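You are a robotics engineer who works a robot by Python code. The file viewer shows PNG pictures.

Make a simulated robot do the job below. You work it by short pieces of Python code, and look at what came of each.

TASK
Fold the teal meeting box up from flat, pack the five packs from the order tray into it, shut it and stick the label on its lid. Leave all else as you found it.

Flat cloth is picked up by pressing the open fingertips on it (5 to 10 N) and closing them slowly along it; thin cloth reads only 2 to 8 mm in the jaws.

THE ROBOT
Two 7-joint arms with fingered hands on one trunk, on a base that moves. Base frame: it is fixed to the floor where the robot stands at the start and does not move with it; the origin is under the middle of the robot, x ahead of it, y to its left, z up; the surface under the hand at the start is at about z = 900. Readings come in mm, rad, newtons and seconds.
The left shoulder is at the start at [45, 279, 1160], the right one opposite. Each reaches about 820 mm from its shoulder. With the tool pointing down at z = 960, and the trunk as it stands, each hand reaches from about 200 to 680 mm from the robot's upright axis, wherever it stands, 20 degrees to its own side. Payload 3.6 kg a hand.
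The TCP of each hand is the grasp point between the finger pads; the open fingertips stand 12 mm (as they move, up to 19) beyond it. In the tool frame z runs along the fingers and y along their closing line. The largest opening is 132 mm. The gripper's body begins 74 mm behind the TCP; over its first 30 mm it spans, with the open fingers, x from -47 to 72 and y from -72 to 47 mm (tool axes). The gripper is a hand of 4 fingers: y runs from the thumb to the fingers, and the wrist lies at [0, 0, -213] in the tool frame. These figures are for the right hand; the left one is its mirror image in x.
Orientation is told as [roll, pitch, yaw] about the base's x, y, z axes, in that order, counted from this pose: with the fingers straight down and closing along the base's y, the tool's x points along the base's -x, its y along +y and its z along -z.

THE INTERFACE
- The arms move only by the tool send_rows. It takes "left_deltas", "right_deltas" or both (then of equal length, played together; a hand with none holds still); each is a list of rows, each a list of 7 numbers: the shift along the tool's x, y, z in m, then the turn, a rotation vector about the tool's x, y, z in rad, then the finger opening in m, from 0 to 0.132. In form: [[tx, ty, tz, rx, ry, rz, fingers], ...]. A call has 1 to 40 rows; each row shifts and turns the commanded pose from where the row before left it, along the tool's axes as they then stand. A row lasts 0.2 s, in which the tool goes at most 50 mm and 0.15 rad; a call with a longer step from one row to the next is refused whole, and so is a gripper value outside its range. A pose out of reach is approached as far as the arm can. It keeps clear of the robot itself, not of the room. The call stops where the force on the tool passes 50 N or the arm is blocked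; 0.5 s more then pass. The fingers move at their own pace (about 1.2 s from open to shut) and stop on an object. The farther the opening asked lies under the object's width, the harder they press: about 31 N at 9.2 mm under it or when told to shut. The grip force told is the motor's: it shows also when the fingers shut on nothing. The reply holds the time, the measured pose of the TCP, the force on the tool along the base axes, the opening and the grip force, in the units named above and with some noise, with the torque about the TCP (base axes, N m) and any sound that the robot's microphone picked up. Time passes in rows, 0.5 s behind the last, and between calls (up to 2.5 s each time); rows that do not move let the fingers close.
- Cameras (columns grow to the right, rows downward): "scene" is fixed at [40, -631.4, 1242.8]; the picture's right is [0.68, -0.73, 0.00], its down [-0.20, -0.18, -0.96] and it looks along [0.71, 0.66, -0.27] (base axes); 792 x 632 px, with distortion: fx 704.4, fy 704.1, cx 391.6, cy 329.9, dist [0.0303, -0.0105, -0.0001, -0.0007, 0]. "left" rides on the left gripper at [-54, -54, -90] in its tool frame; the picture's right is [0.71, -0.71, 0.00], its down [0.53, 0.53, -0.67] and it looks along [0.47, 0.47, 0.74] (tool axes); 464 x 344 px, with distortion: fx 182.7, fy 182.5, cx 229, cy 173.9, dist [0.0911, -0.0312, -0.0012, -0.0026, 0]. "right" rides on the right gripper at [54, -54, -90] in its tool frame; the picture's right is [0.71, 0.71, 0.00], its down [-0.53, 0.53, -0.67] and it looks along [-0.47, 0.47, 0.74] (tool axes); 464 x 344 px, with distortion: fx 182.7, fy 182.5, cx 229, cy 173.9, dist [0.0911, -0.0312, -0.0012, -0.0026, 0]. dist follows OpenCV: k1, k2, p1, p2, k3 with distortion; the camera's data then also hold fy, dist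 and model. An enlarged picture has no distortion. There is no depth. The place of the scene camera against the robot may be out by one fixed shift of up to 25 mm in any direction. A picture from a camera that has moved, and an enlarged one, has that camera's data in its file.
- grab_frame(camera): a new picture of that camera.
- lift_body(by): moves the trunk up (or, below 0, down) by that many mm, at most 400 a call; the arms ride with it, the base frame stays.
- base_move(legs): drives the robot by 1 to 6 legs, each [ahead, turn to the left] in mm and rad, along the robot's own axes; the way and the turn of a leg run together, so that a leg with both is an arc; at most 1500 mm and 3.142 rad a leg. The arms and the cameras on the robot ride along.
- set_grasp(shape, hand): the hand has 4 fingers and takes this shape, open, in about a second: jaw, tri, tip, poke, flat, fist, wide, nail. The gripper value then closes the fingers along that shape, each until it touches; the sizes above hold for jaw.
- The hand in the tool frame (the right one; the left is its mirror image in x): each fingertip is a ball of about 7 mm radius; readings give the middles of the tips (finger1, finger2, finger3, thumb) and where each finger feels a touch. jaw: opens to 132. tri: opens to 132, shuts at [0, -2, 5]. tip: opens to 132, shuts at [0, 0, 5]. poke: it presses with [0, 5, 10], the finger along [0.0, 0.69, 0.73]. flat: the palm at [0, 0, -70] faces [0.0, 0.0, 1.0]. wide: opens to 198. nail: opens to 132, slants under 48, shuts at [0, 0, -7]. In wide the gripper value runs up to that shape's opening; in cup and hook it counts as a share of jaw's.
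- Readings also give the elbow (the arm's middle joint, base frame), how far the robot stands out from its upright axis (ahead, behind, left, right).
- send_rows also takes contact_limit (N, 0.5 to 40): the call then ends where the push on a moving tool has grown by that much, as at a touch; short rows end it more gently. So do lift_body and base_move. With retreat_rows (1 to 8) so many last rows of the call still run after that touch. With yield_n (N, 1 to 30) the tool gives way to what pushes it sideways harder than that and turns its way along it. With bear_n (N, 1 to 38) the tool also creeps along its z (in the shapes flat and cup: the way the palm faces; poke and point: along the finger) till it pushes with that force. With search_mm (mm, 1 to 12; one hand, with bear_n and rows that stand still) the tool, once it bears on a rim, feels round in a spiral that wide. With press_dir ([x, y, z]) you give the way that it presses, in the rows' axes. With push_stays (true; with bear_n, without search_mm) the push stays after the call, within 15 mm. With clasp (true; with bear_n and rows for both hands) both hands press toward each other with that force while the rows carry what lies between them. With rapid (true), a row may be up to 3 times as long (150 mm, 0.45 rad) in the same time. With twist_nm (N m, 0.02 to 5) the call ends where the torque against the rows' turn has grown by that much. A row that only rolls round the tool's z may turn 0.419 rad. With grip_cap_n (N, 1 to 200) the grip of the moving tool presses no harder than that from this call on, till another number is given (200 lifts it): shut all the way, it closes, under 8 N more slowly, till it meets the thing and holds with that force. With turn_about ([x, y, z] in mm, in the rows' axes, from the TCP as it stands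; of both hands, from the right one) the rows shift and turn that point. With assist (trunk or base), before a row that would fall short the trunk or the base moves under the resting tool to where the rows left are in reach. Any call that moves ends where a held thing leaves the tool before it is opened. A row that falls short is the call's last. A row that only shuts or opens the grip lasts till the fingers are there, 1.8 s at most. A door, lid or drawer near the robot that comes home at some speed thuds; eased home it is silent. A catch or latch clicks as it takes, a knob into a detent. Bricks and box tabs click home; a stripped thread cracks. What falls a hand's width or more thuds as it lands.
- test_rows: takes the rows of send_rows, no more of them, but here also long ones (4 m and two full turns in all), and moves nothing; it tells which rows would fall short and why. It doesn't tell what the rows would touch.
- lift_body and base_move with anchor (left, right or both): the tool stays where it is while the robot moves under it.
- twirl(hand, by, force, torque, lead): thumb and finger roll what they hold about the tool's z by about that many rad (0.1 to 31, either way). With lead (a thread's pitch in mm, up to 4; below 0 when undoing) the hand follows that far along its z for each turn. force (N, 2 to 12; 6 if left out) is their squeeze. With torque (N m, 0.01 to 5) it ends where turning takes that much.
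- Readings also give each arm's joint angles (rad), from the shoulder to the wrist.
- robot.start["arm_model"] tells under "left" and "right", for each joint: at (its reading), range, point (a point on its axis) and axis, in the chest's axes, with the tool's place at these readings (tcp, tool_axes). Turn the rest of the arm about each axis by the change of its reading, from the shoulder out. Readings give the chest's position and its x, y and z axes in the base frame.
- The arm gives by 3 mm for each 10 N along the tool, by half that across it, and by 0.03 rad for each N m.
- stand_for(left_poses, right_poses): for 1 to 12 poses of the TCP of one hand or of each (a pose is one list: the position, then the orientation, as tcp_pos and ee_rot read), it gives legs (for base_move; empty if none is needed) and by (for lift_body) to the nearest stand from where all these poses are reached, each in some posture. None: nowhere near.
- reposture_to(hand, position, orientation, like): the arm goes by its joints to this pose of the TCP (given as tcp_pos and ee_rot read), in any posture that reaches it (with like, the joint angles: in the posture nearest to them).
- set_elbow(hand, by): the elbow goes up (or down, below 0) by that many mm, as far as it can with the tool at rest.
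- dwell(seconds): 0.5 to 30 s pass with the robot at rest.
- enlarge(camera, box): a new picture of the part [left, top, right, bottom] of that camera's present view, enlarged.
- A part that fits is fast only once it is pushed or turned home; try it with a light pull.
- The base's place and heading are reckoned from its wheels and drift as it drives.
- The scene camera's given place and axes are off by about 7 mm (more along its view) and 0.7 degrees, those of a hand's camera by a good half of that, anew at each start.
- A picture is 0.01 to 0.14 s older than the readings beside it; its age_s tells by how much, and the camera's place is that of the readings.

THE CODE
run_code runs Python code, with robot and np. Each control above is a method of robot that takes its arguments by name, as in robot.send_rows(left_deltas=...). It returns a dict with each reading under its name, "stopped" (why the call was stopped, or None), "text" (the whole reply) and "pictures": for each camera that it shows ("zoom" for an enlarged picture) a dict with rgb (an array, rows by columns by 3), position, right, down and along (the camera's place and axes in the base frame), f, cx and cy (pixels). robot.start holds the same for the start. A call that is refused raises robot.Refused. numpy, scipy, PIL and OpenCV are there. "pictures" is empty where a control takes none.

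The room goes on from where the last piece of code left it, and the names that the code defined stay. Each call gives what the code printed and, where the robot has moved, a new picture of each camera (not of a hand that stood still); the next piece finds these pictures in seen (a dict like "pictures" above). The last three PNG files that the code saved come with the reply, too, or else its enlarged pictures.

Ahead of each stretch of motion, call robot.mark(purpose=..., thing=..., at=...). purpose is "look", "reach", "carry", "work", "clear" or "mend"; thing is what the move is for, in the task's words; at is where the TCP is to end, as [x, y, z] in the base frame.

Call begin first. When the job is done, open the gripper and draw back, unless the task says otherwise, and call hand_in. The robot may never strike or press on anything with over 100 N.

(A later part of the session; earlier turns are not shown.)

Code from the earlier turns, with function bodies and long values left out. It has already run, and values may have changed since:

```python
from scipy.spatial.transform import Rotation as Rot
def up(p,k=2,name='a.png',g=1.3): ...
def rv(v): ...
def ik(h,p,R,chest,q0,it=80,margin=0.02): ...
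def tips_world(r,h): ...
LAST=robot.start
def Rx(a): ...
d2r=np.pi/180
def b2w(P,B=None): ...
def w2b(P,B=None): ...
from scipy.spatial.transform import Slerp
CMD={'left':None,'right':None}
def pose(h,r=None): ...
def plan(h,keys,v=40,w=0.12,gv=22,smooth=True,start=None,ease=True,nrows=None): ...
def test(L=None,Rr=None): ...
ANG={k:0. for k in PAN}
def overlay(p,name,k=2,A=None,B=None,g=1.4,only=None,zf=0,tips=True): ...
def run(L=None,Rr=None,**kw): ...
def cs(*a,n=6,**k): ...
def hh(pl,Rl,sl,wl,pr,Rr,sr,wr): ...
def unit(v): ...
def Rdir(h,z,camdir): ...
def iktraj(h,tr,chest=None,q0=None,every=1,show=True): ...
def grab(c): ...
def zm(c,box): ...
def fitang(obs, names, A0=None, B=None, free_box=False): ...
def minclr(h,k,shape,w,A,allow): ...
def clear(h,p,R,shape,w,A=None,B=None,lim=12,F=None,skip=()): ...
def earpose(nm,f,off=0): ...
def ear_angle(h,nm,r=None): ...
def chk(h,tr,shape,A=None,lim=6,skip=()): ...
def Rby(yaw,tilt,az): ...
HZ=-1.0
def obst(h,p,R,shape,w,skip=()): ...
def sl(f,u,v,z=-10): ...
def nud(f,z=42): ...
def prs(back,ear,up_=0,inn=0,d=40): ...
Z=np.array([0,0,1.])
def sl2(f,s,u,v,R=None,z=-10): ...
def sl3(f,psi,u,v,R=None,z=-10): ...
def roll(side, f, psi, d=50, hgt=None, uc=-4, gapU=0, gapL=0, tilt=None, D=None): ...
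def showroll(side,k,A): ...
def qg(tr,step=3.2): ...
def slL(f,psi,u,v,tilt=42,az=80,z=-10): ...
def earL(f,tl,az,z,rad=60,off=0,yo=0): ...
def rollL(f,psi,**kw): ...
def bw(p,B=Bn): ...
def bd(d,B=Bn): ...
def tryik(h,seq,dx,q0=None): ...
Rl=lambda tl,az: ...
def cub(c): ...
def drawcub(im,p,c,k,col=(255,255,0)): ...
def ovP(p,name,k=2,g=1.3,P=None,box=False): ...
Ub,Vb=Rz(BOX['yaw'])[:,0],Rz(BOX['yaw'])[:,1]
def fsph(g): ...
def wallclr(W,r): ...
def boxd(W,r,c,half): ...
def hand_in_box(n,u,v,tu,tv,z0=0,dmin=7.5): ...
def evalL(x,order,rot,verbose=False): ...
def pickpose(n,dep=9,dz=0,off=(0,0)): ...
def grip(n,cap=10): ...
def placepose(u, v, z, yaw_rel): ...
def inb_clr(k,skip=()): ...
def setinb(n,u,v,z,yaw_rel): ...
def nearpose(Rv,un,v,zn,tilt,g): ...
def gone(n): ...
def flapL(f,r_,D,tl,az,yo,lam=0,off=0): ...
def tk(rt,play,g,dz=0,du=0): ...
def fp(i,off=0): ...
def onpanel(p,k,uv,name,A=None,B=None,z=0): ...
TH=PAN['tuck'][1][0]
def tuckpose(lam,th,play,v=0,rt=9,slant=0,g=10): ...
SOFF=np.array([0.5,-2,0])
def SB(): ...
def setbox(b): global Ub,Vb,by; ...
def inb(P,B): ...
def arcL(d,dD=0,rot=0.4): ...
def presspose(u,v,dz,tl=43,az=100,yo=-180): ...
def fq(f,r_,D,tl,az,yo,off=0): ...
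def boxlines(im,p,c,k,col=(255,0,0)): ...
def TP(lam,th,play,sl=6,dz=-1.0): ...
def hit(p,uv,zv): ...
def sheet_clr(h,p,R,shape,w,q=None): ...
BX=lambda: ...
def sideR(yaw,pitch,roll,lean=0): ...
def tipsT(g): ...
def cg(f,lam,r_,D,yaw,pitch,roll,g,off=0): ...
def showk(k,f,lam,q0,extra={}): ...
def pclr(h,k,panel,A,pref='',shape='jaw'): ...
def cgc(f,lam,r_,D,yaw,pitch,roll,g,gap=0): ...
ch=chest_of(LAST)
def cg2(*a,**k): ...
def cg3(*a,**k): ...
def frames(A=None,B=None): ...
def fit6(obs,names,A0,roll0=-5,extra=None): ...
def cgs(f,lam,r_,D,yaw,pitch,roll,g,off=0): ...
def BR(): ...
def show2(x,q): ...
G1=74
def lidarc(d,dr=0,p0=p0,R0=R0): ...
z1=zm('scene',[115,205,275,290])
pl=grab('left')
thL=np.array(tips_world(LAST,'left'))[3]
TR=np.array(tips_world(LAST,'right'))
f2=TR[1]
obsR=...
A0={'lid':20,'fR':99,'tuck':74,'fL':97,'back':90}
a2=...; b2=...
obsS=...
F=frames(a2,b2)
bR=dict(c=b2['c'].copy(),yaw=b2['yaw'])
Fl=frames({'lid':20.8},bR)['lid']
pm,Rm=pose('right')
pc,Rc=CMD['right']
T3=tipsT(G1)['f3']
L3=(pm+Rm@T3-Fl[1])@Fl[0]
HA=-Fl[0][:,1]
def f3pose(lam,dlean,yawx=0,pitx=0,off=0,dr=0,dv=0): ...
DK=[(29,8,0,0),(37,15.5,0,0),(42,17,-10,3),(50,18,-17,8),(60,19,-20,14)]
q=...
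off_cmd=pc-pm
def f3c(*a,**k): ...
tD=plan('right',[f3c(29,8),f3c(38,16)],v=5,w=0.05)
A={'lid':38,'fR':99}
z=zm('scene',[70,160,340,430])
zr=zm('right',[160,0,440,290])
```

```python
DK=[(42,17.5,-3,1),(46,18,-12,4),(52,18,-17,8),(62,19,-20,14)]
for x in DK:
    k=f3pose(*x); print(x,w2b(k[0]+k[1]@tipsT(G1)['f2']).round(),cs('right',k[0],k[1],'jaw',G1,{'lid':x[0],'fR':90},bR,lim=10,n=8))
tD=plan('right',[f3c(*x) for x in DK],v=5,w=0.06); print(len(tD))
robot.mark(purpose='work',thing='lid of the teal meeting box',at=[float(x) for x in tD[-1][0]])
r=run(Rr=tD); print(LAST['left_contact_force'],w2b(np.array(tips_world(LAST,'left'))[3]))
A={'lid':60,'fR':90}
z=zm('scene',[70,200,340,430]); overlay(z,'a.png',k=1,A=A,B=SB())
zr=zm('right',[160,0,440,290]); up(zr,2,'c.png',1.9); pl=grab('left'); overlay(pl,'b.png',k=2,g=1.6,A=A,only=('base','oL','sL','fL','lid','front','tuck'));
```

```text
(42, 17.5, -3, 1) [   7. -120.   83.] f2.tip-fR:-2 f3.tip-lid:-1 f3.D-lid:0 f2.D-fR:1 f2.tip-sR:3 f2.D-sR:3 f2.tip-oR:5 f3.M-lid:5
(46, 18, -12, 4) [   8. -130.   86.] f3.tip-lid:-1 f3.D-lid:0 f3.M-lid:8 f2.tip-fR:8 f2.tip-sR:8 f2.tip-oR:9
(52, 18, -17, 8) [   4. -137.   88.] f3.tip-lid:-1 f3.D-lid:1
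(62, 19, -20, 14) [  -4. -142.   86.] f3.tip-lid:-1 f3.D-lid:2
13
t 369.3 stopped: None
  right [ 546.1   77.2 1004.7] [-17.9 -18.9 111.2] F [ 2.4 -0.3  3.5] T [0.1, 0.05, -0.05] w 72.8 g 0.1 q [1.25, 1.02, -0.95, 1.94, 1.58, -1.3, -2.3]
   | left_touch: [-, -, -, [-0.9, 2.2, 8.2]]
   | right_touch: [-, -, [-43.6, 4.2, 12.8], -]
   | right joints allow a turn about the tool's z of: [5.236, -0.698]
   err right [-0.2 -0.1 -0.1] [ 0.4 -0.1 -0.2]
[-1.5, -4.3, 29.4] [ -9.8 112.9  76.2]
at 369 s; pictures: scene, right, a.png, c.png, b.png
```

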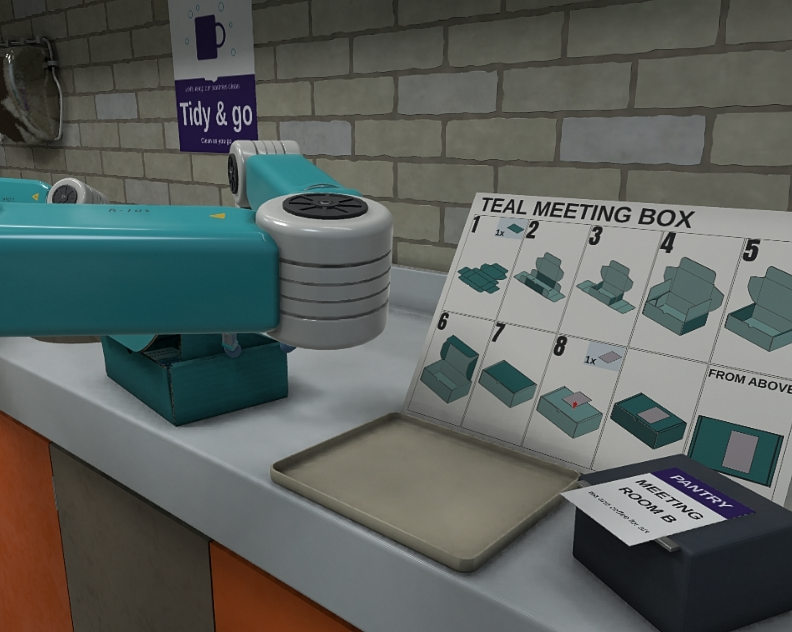

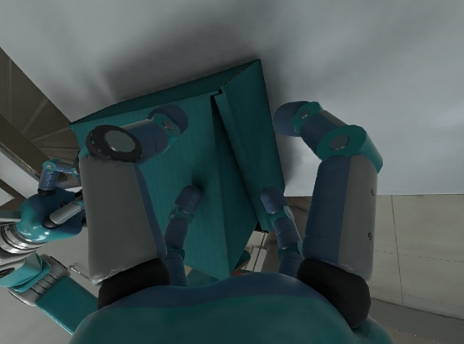

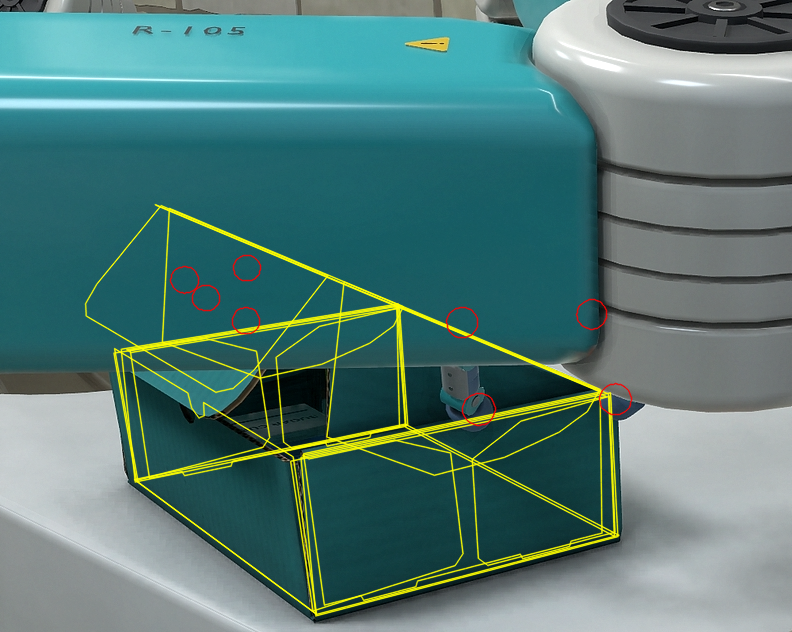

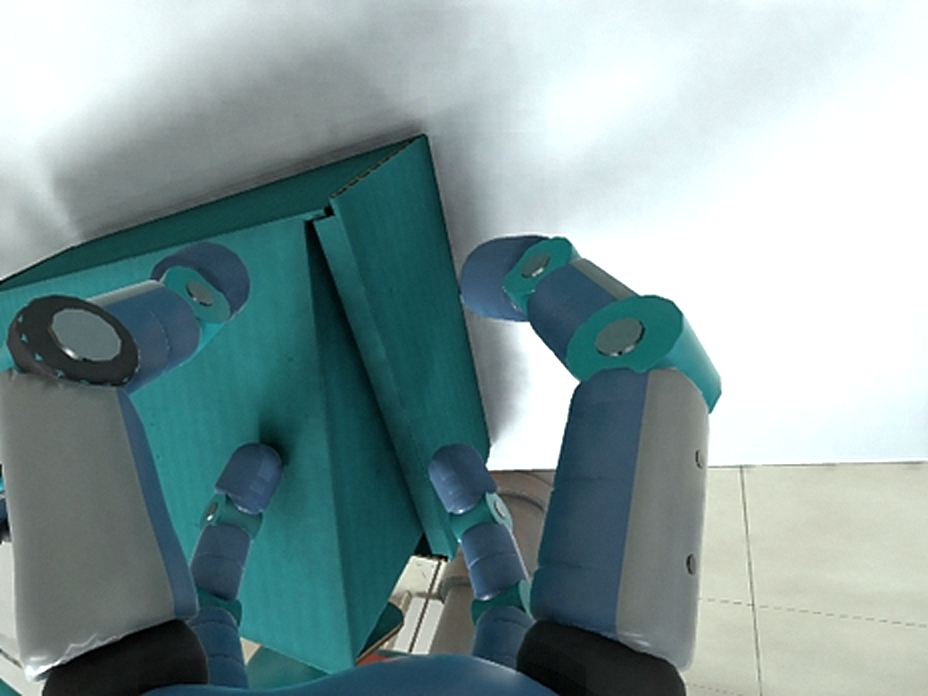

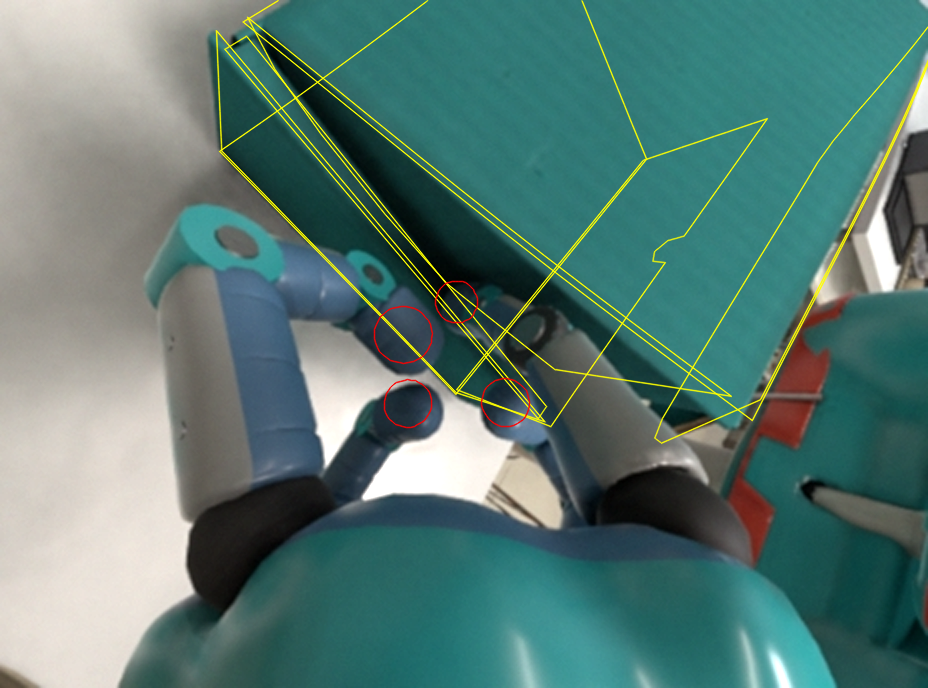

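```python
G2=64; S2=(G2+14)/np.sqrt(2)
def cgp(lam,th,rt=32,gapT=0,gapL=0,v0=-25,B=None,slope=None,g=G2):
    A={'lid':lam,'tuck':th}; F=frames(A,B); S=(g+14)/np.sqrt(2)
    Lb=F['tuck'][0]@np.array([TH+rt,v0,-10-gapT])+F['tuck'][1]
    Rl,t=F['lid']; q=(Lb-t)@Rl; hz=q[2]+10+gapL; U=Rl@np.array([q[0]-np.sqrt(S*S-hz*hz),v0,-10-gapL])+t
    e=unit(U-Lb); vb=Rl[:,1]; z=np.cross(vb,e); z=z if z[2]<0 else -z
    R=Rdir('right',z,-vb); return ((U+Lb)/2-5*z,R,g)
ANG.update(fR=90)
KH=cgp(42,75,gapT=8,gapL=8)
KH=(KH[0]+12*Z,KH[1],G2)
print(KH[0],np.degrees(np.arccos(-KH[1][2,2])))
Ra=f3pose(40,19,-20,16,off=6)
tA=plan('right',[f3c(52,19,-20,15),Ra],v=6,w=0.06)
Rm_=Slerp([0,1],Rot.from_matrix([Ra[1],KH[1]]))([0.5]).as_matrix()[0]
Km=(b2w((10,-85,195)),Rm_,68)
tB=qg(plan('right',[Km,KH],v=28,w=0.13,start=tA[-1])); print(len(tA),len(tB))
for lam in (42,55): chk('right',tB,'jaw',{'lid':lam},lim=10)
iktraj('right',tA+tB[1:],every=3); test(Rr=tA+tB[1:]); print(hh(*pose('left'),'poke',0,KH[0],KH[1],'jaw',G2))
for x in [(50,75),(54,90),(58,101),(65,101),(73,100)]:
    k=cgp(*x); print(x,w2b(k[0]).round(),round(np.degrees(np.arctan2(k[1][:,2]@Ub,-k[1][2,2]))),cs('right',k[0],k[1],'jaw',G2,{'lid':x[0],'tuck':x[1]},lim=12,n=10),hh(*pose('left'),'poke',0,k[0],k[1],'jaw',G2)[0])
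```

```text
[ 492.   187.  1105.7] 4.080217509993227
9 13
rows 12 0:f3.tip-lid 7; 3:f2.tip-fR -1; 4:f2.D-fR -7; 5:f2.D-tuck -8; 6:f2.tip-tuck -4; 7:f2.tip-tuck 2; 8:f1.tip-lid -4; 9:f1.tip-tuck 1; 10:f1.tip-tuck 9
rows 12 
0 [1.25, 1.02, -0.96, 1.94, 1.58, -1.29, -2.3] el [ 368. -255. 1147.] err 0 0.00
3 [1.27, 1.0, -0.94, 1.87, 1.64, -1.32, -2.4] el [ 372. -250. 1149.] err 0 0.00
6 [1.28, 0.98, -0.92, 1.78, 1.7, -1.34, -2.49] el [ 377. -245. 1150.] err 0 0.00
9 [1.31, 0.97, -0.92, 1.76, 1.72, -1.36, -2.43] el [ 380. -240. 1158.] err 0 0.00
12 [1.5, 0.93, -0.97, 1.84, 1.7, -1.48, -1.88] el [ 394. -216. 1202.] err 0 0.00
15 [1.65, 0.83, -1.04, 1.82, 1.71, -1.6, -1.39] el [ 409. -174. 1233.] err 0 0.00
18 [1.77, 0.67, -1.11, 1.72, 1.76, -1.69, -0.96] el [ 420. -120. 1255.] err 0 0.00
20 [1.82, 0.59, -1.15, 1.64, 1.81, -1.73, -0.77] el [ 423.  -90. 1263.] err 0 0.00
every row is in reach
right fingertips at the last pose, as now bent (base frame): [[459.0, 160.0, 1098.0], [466.0, 221.0, 1099.0], [526.0, 213.0, 1103.0], [519.0, 153.0, 1103.0]]
(125, 'th.P', 'f3.D')
(50, 75) [-43. -25. 164.] 3 f1.tip-tuck:0 f2.tip-tuck:0 f3.tip-lid:-0 th.tip-lid:-0 f3.D-lid:4 th.D-lid:4 f1.D-tuck:4 f2.D-tuck:4 104
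(54, 90) [-45. -25. 150.] 12 f1.tip-tuck:0 f2.tip-tuck:0 f3.tip-lid:0 th.tip-lid:0 f1.D-tuck:4 f2.D-tuck:4 f3.D-lid:4 th.D-lid:4 100
(58, 101) [-46. -25. 138.] 18 f1.tip-tuck:0 f2.tip-tuck:0 f3.tip-lid:0 th.tip-lid:0 f1.D-tuck:4 f2.D-tuck:4 f3.D-lid:4 th.D-lid:4 97
(65, 101) [-54. -25. 122.] 25 f1.tip-tuck:0 f2.tip-tuck:0 f3.tip-lid:-0 th.tip-lid:-0 f1.D-tuck:4 f2.D-tuck:4 f3.D-lid:4 th.D-lid:4 95
(73, 100) [-60. -25. 104.] 33 f1.tip-tuck:0 f2.tip-tuck:0 f3.tip-lid:-0 th.tip-lid:-0 f1.D-tuck:4 f2.D-tuck:4 f3.D-lid:4 th.D-lid:4 f1.tip-front:5 f1.D-front:7 93
at 369 s; pictures: scene
```

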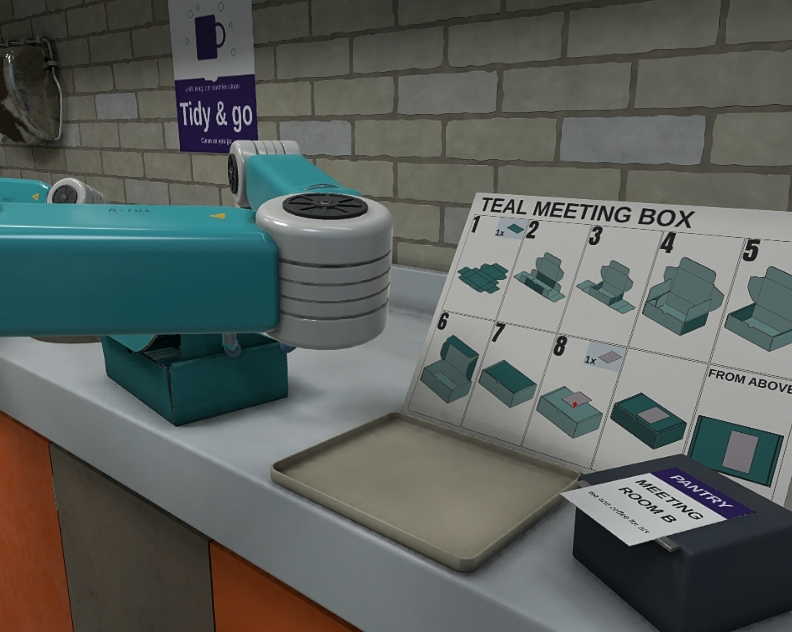

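```python
sl=Slerp([0,1],Rot.from_matrix([Ra[1],KH[1]]))
Km1=(b2w((42,-122,165)),sl([0.2]).as_matrix()[0],G1); Km2=(b2w((8,-80,214)),sl([0.62]).as_matrix()[0],G2)
tB=qg(plan('right',[Km1,Km2,KH],v=28,w=0.13,start=tA[-1]))
for lam in (42,55): chk('right',tB,'jaw',{'lid':lam},lim=10)
robot.mark(purpose='clear',thing='lid of the teal meeting box',at=[float(x) for x in Ra[0]])
r=run(Rr=tA,quiet=True)
pl=grab('left'); overlay(pl,'b.png',k=2,g=1.6,A={'lid':48},only=('base','oL','sL','fL','lid','front','tuck')); print(LAST['right_contact_force'])
```

```text
rows 12 0:f3.tip-lid 7; 4:f2.tip-fR 0; 5:f2.D-lid -1; 6:f2.tip-tuck 7
rows 12 
[0.0, 0.1, 1.2]
at 371 s; pictures: scene, right, b.png
```

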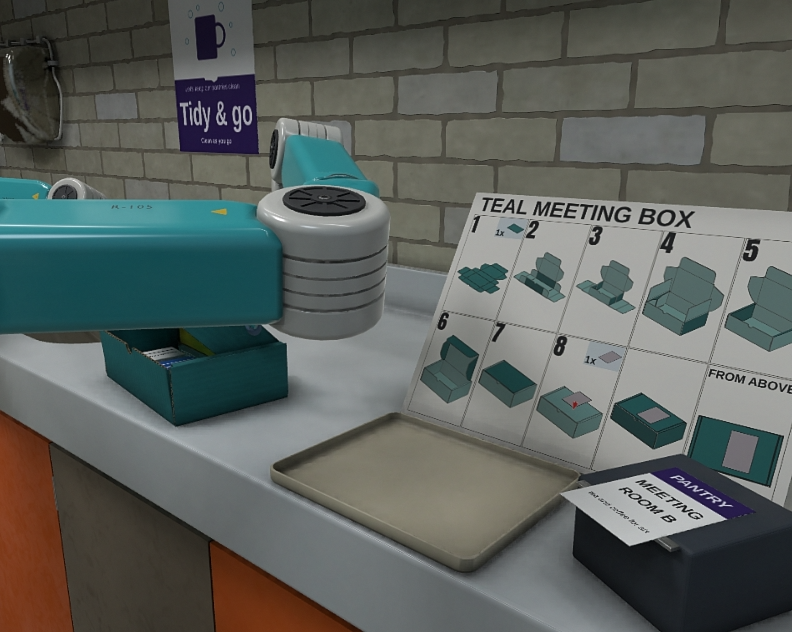

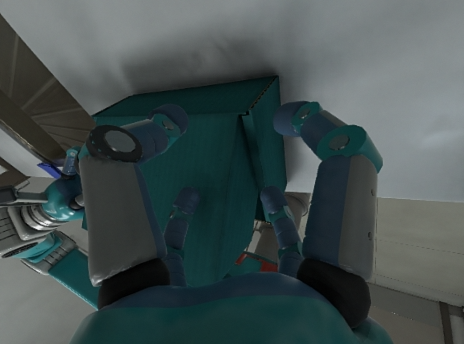

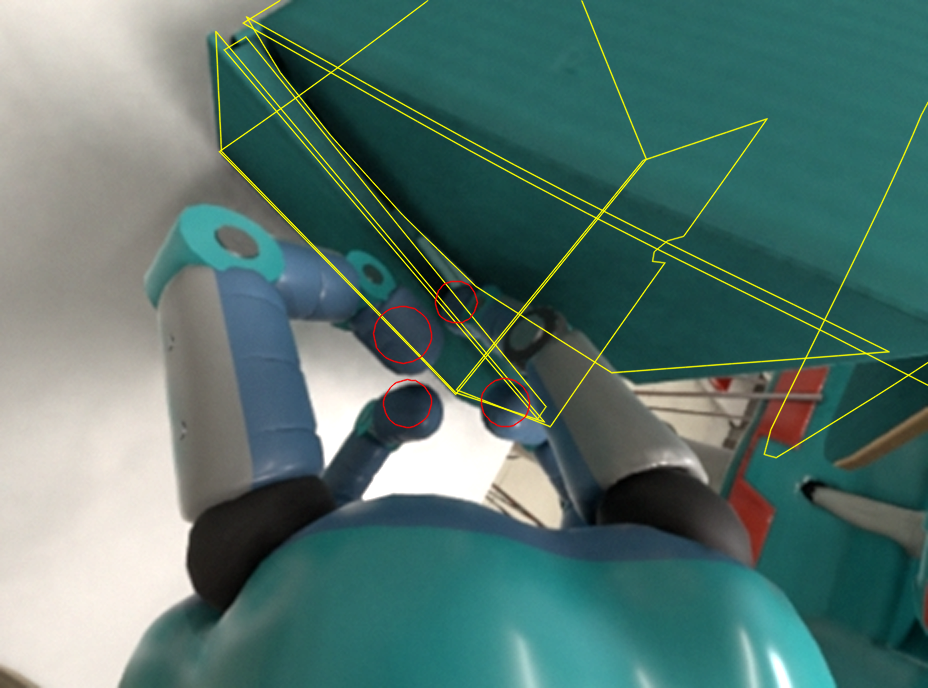

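```python
print([l for l in LAST['text'].split('\n') if 'touch' in l])
zr=zm('right',[160,40,380,290]); up(zr,2,'c.png',1.9); overlay(zr,'b.png',k=2,g=1.9,A={'lid':44},B=bR,only=('base','oR','sR','fR','lid','back'))
Km1=(b2w((50,-135,172)),sl([0.15]).as_matrix()[0],G1); Km2=(b2w((16,-92,228)),sl([0.6]).as_matrix()[0],G2)
tB=qg(plan('right',[Km1,Km2,KH],v=28,w=0.13))
for lam in (41,46): chk('right',tB,'jaw',{'lid':lam},lim=12)
```

```text
['left_touch: [-, -, -, [-0.2, 2.7, 8.3]]']
rows 12 0:f3.tip-lid 4
rows 12 0:f3.tip-lid 10
at 371 s; pictures: c.png, b.png
```

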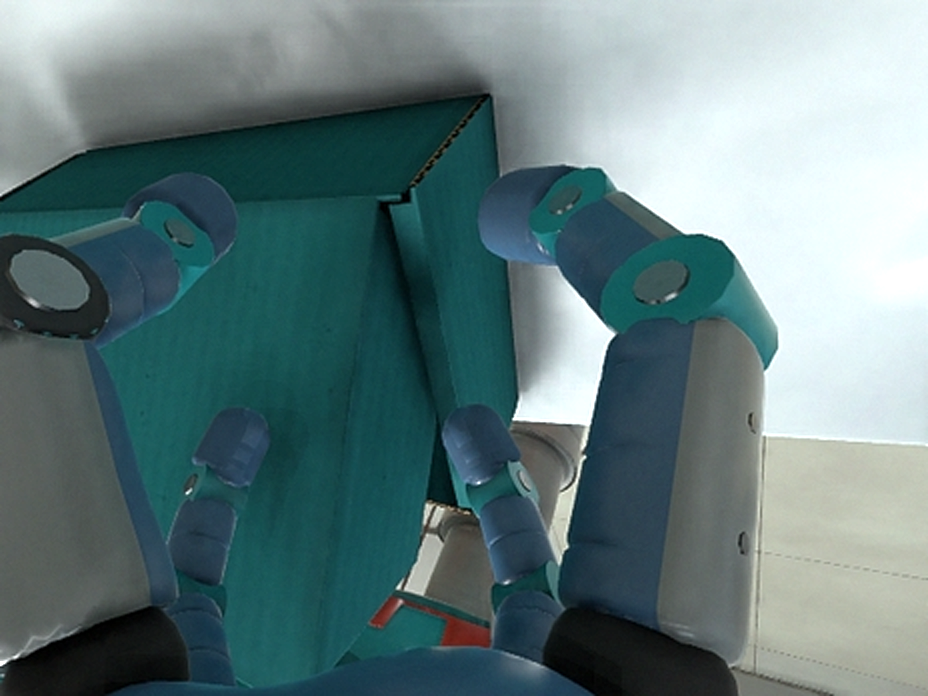

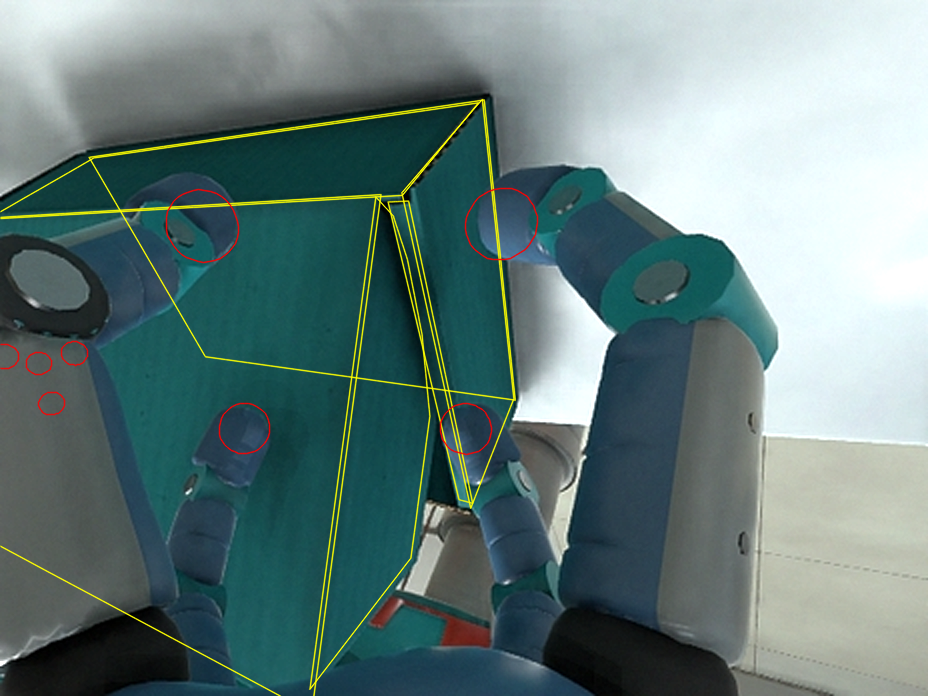

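```python
ANG['lid']=44
robot.mark(purpose='reach',thing='tuck and lid of the teal meeting box',at=[float(x) for x in KH[0]])
r=run(Rr=tB); print(LAST['left_contact_force'])
z=zm('scene',[70,200,340,430]); overlay(z,'a.png',k=1,B=SB()); up(z,1,'c.png',1.5)
pr=grab('right'); overlay(pr,'b.png',k=2,g=1.6,only=('base','oR','sR','fR','lid','tuck','front'));
```

```text
t 374.2 stopped: None
  right [ 491.3  186.2 1106.1] [-2.9 -3.3 38.2] F [0.9 0.2 0.5] T [-0.02, -0.01, -0.02] w 63.9 g 0.0 q [1.84, 0.6, -1.16, 1.65, 1.82, -1.72, -0.77]
   | left_touch: [-, -, -, [-0.5, 1.7, 7.6]]
   | right joints allow a turn about the tool's z of: [4.363, -2.269]
   err right [-0.7 -0.8  0.4] [ 0.2 -0.3 -0. ]
[-1.7, -3.3, 29.5]
at 374 s; pictures: scene, right, a.png, c.png, b.png
```

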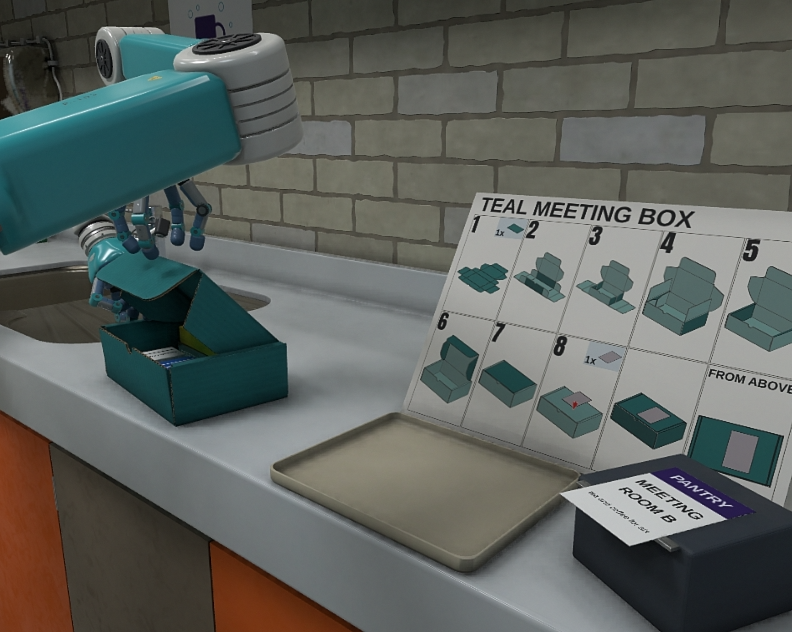

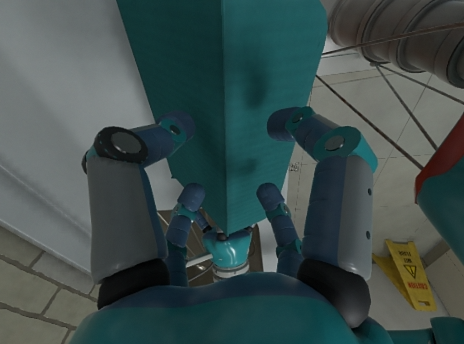

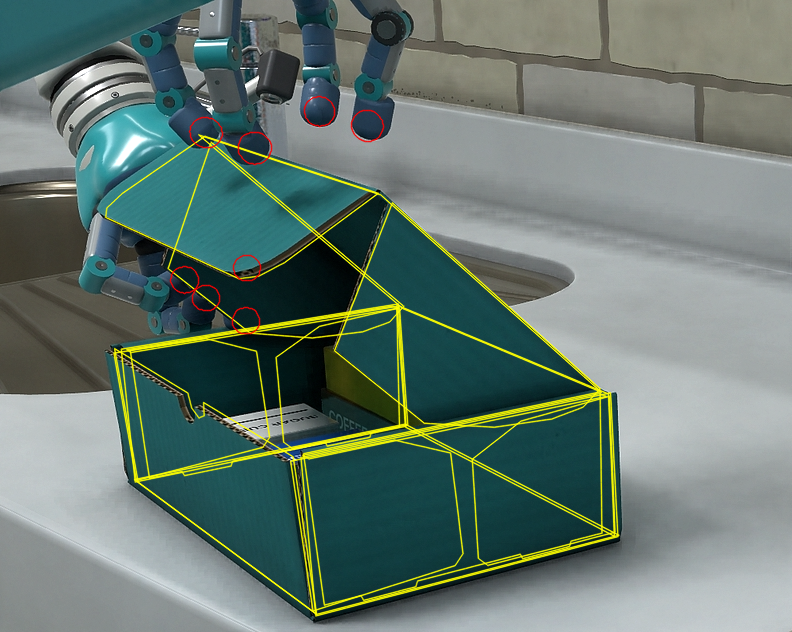

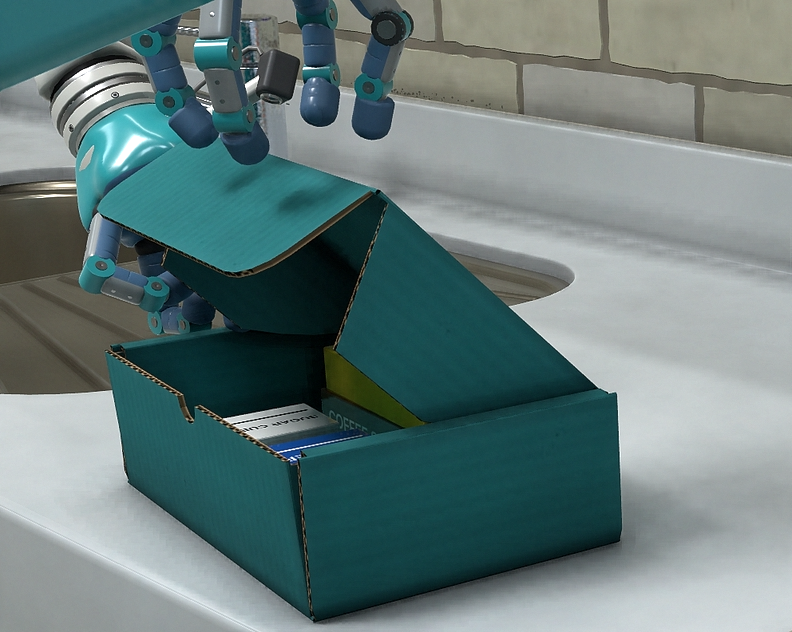

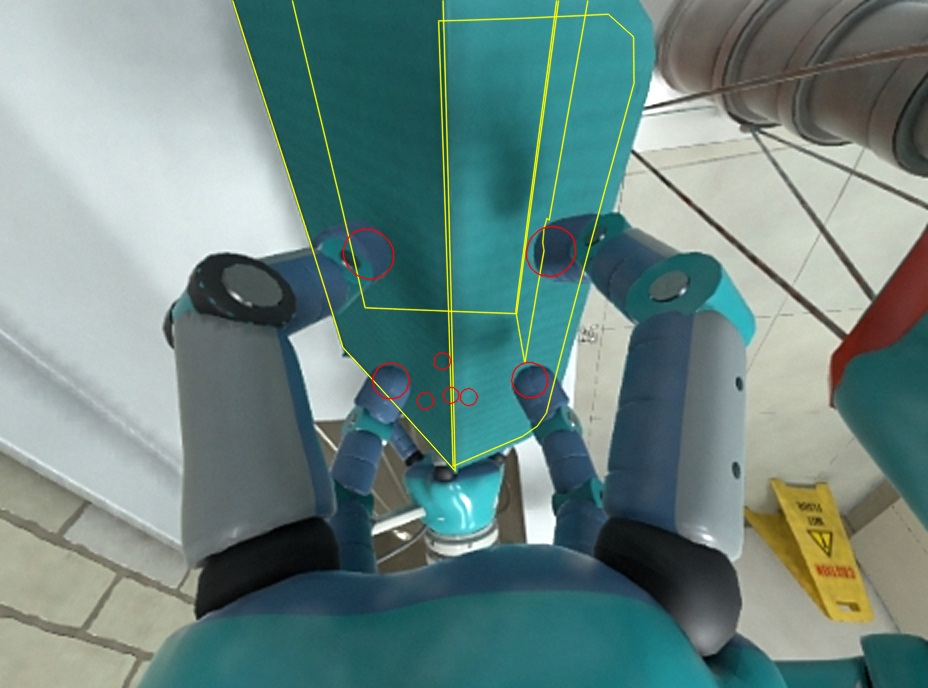

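```python
ANG.update(tuck=73,front=85.5)
keys=[cgp(44,73,gapT=5,gapL=5),cgp(46,77,gapL=1),cgp(51,89,gapL=0.5),cgp(57,102,gapL=0)]
tE=plan('right',keys[:1],v=12,w=0.06); tE2=plan('right',keys[1:],v=5,w=0.05,start=tE[-1]); print(len(tE),len(tE2))
robot.mark(purpose='work',thing='fold the tuck in behind the front wall',at=[float(x) for x in keys[-1][0]])
r=run(Rr=tE+tE2[1:]); print(LAST['left_contact_force'])
A={'lid':57,'tuck':102}
z=zm('scene',[85,250,305,430]); overlay(z,'a.png',k=1,A=A,B=SB()); up(z,1,'c.png',1.5)
```

```text
3 12
t 377.3 stopped: None
  right [ 481.9  189.9 1043.8] [-11.7 -11.6  39.4] F [-2.9 -0.1  1.5] T [0.03, 0.1, -0.01] w 63.9 g 0.0 q [1.79, 0.59, -1.28, 1.91, 1.55, -1.6, -0.55]
   | left_touch: [-, -, -, [-1.2, 2.4, 8.1]]
   | right_touch: [[39.7, -4.3, 13.3], [-4.0, 39.5, 13.0], -, -]
   | right joints allow a turn about the tool's z of: [3.491, -2.443]
   err right [1.3 1.5 1.5] [0.1 0.5 0.1]
[-0.1, -3.0, 29.0]
at 377 s; pictures: scene, right, a.png, c.png
```

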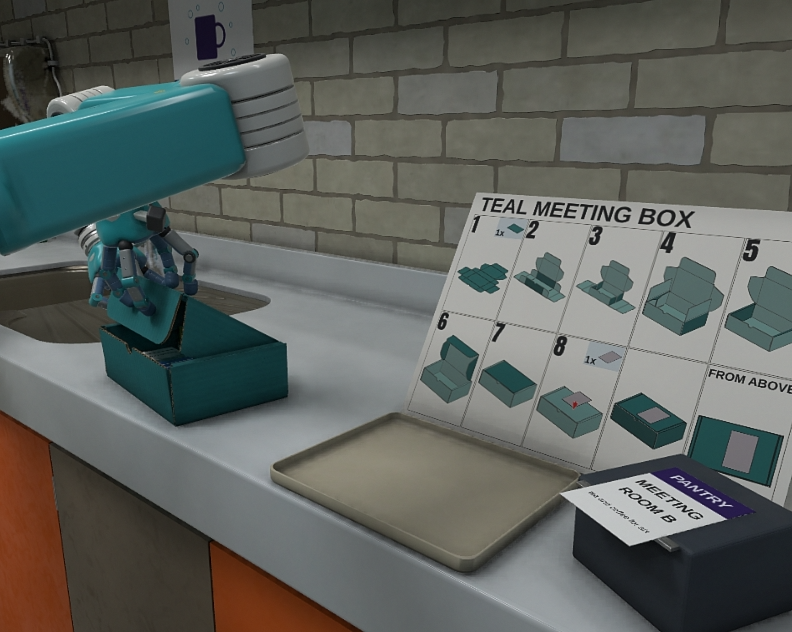

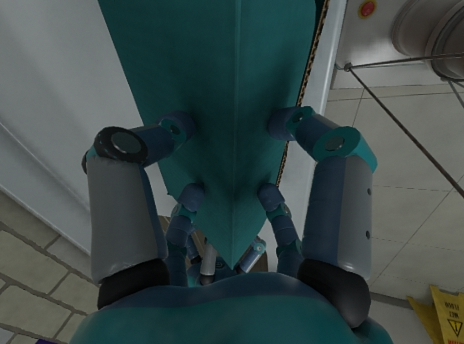

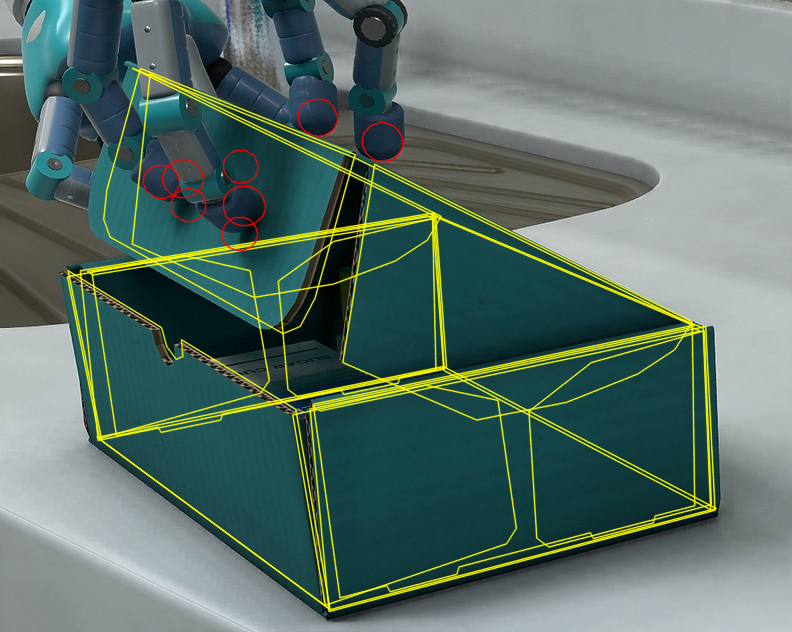

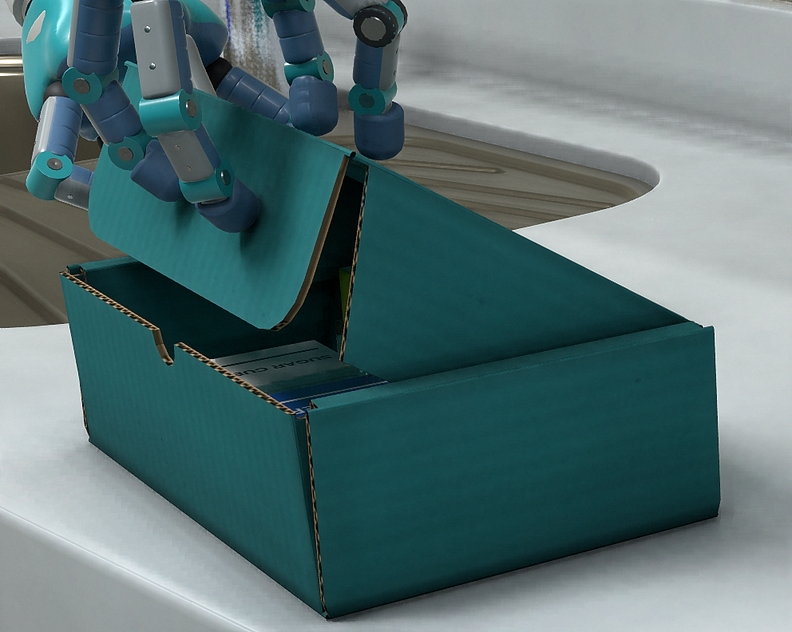

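```python
obs=[(z,1,'tuck',(367,-86,-3),(264,328)),(z,1,'tuck',(350.8,102.2,-3),(89,220)),(z,1,'tuck',(350.8,-102.2,-1.5),(302,296)),(z,1,'lid',(300.26,-107.2,-1.5),(353,156)),(z,1,'lid',(300.26,107.2,-3),(128,63)),(z,1,'front',(-150.7,-114.3,-1.5),(301,415)),(z,1,'front',(-150.7,114.3,-1.5),(63,273)),(z,1,'fR',(271.07,-172.43,-1.5),(342,361)),(z,1,'base',(-77.5,-118.5,-3),(327,617)),(z,1,'base',(77.5,-119,-3),(719,516))]
a,b=fitang(obs,['lid','tuck','back','front'],{'lid':57,'tuck':100},B=SB(),free_box=True)
def gapinfo(a):
    F=frames(a); tip=w2b(F['tuck'][0]@np.array([367,0,-3])+F['tuck'][1]); fw=w2b(F['front'][0]@np.array([-150.7,0,0])+F['front'][1]); hp=w2b(F['lid'][0]@np.array([149.2,0,-1.5])+F['lid'][1])
    print('tip',tip.round(1),'wall',fw.round(1),'r tip %.1f r wall %.1f'%(np.linalg.norm(tip-hp),np.linalg.norm(fw-hp)))
gapinfo(a)
F=frames(a,dict(c=b['c']-SOFF,yaw=b['yaw'])); TR=np.array(tips_world(LAST,'right')); print(((TR[:2]-F['tuck'][1])@F['tuck'][0]-[TH,0,0]).round(1),((TR[2:]-F['lid'][1])@F['lid'][0]-[149.2,0,0]).round(1))
zr=zm('right',[250,0,350,110]); up(zr,2,'b.png',1.6)
```

```text
{'lid': np.float64(57.3), 'tuck': np.float64(100.5), 'back': np.float64(90.3), 'front': np.float64(87.8)} (array([526.6, 206.4, 902.6]), np.float64(-6.26)) res [  3.   8.  -2. -28.   2.   5.   1.   3.  -3.   2.  -3.  -6.   1.  -2.
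  -0.   7.   2.   3.  -1.   0.]
tip [-77.7  -0.   91.2] wall [-78.7   0.   72.8] r tip 155.7 r wall 155.5
[[ 28.  -50.8  -6.5]
 [ 28.3   4.8  -6.8]] [[116.1   3.1 -14.1]
 [115.2 -51.3 -13.9]]
at 377 s; pictures: b.png
```

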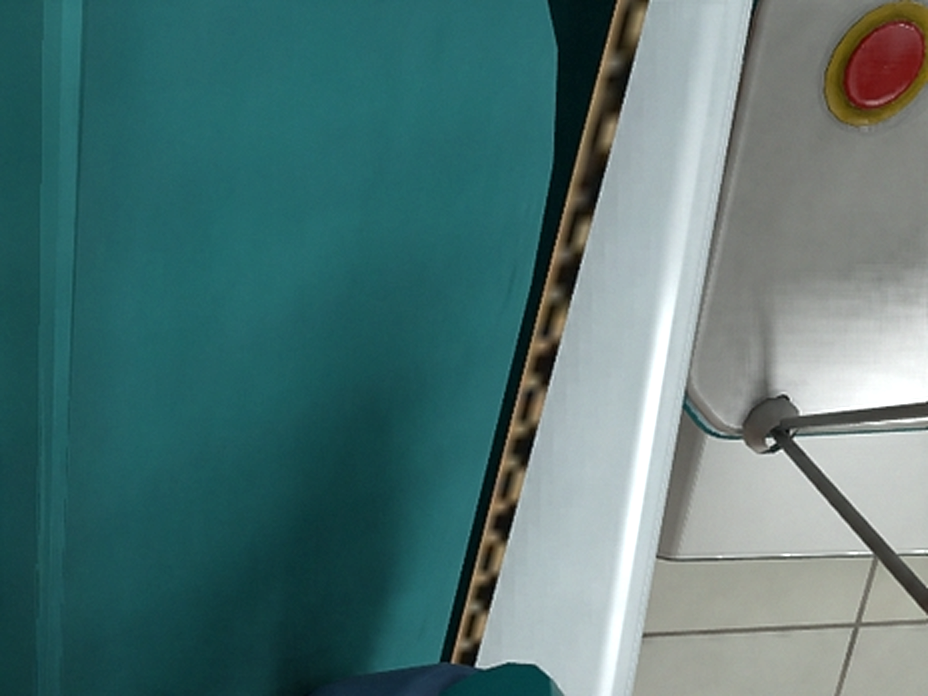

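```python
F=frames({'lid':57,'tuck':101}); HP=F['lid'][0]@np.array([149.2,0,HZ])+F['lid'][1]; HA=-Vb; nT=F['tuck'][0][:,2]
pc1,Rc1=CMD['right']
def arc2(d,push=0,rot=None):
    Q=rv(HA*d*d2r); return (HP+Q@(pc1+push*nT-HP),Q@Rc1,G2)
tE=plan('right',[arc2(3,1.4),arc2(10,1.4),arc2(15,0.8)],v=4,w=0.05); print(len(tE))
r=run(Rr=tE,contact_limit=6); print(LAST['left_contact_force'])
A={'lid':72,'tuck':101}
z=zm('scene',[85,250,305,430]); overlay(z,'a.png',k=1,A=A,B=SB()); up(z,1,'c.png',1.5)
```

```text
12
t 380.0 stopped: None
  right [ 468.5  189.8 1011.6] [-23.4 -21.7  42.7] F [-2.7  1.   1.2] T [0.0, 0.06, -0.09] w 63.5 g 0.0 q [1.8, 0.52, -1.41, 2.11, 1.26, -1.63, -0.27]
   | left_touch: [-, -, -, [-1.0, 2.2, 8.1]]
   | right_touch: [[38.9, -4.2, 13.0], -, [-39.7, 4.5, 13.2], -]
   | right joints allow a turn about the tool's z of: [3.316, -2.793]
   err right [-1.  -1.7  1.9] [-0.   0.1 -0. ]
[0.2, -3.9, 28.8]
at 380 s; pictures: scene, right, a.png, c.png
```

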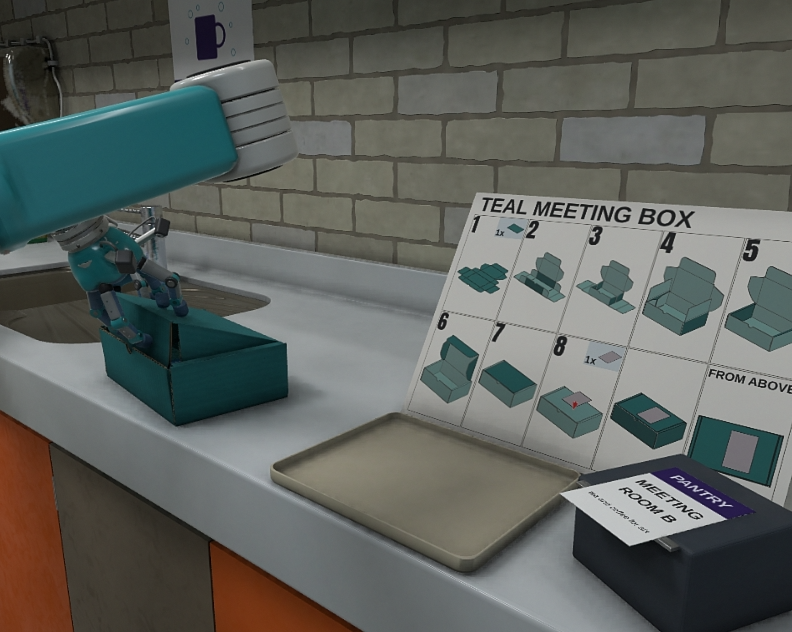

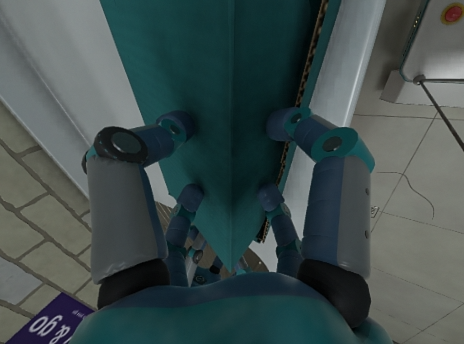

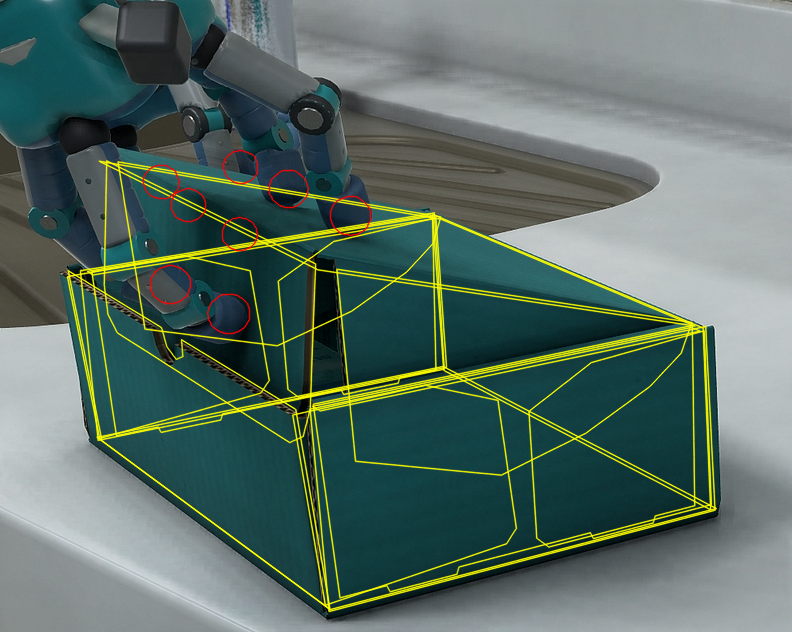

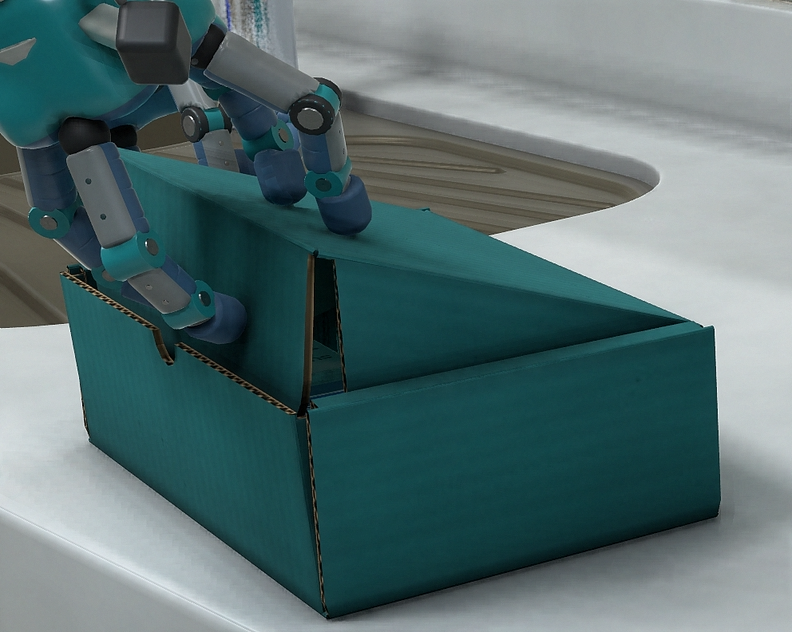

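```python
pm,Rm=pose('right'); TT=tipsT(G2); ML=(TT['f3']+TT['th'])/2
Fl=frames({'lid':71})['lid']; LL=(pm+Rm@ML-Fl[1])@Fl[0]; print(LL-[149.2,0,0], np.degrees(np.arctan2(Rm[:,2]@Ub,-Rm[2,2])))
tilt0=np.degrees(np.arctan2(Rm[:,2]@Ub,-Rm[2,2]))
def lp(lam,tilt,off=0):
    Rl,t=frames({'lid':lam})['lid']; R=rv(-Vb*(tilt-tilt0)*d2r)@Rm; return (Rl@np.array([LL[0],LL[1],-9.5-off])+t-R@ML,R,G2)
LK=[(73,24),(79,12),(85,2),(90,-6),(92,-8)]
for x in LK:
    k=lp(*x); print(x,w2b(k[0]+k[1]@TT['f1']).round(),w2b(k[0]+k[1]@ML).round(),cs('right',k[0],k[1],'jaw',G2,{'lid':x[0],'tuck':92},lim=14,n=8))
tF=plan('right',[lp(*x) for x in LK],v=5,w=0.07); test(Rr=tF); iktraj('right',tF,every=4)
pl_,Rl_=pose('left'); kL=(pl_+Vb*70+Z*75,Rl_,0)
tL=plan('left',[(pl_+Vb*4+Z*14,Rl_,0),kL],v=25); chk('left',tL,'poke',{'lid':71,'tuck':98}); test(L=tL)
```

```text
[117.4 -25.  -11.2] 31.48834452140862
(73, 24) [-83. -53.  91.] [-33. -25. 114.] f3.tip-lid:-0 th.tip-lid:-0 f1.tip-tuck:-0 f2.tip-tuck:-0 f3.D-lid:4 th.D-lid:4 f1.D-tuck:4 f2.D-tuck:4
(79, 12) [-91. -53.  91.] [-37. -25. 102.] f3.tip-lid:-0 th.tip-lid:-0 f3.D-lid:4 th.D-lid:4 f1.tip-tuck:8 f2.tip-tuck:9 f1.D-tuck:12 f1.tip-front:12
(85, 2) [-94. -53.  88.] [-39. -25.  90.] f3.tip-lid:-0 th.tip-lid:-0 f3.D-lid:3 th.D-lid:3 f1.tip-front:11 f1.tip-tuck:12 f2.tip-tuck:12 f2.tip-front:13
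(90, -6) [-95. -53.  86.] [-41. -25.  80.] f3.tip-lid:-0 th.tip-lid:-0 f3.D-lid:3 th.D-lid:3 f1.tip-front:10 f2.tip-front:12
(92, -8) [-95. -53.  83.] [-41. -25.  76.] f3.tip-lid:-0 th.tip-lid:-0 th.D-lid:2 f3.D-lid:2 f1.tip-front:8 f2.tip-front:10 f1.D-front:12 f2.D-front:13
every row is in reach
right fingertips at the last pose, as now bent (base frame): [[428.0, 168.0, 985.0], [434.0, 223.0, 985.0], [488.0, 216.0, 977.0], [481.0, 161.0, 977.0]]
0 [1.8, 0.52, -1.41, 2.12, 1.26, -1.63, -0.27] el [ 431.  -72. 1247.] err 0 0.00
4 [1.75, 0.56, -1.34, 2.02, 1.45, -1.57, -0.42] el [ 432.  -87. 1236.] err 0 0.00
8 [1.67, 0.56, -1.28, 1.87, 1.64, -1.56, -0.59] el [ 435.  -97. 1215.] err 0 0.00
12 [1.6, 0.55, -1.26, 1.73, 1.79, -1.58, -0.74] el [ 437.  -98. 1192.] err 0 0.00
rows 6 0:th.D-sL -7; 1:th.D-fL -4
every row is in reach
left fingertips at the last pose, as now bent (base frame): [[556.0, 418.0, 1067.0], [536.0, 430.0, 1053.0], [518.0, 415.0, 1068.0], [539.0, 394.0, 1045.0]]
at 380 s; pictures: scene
```

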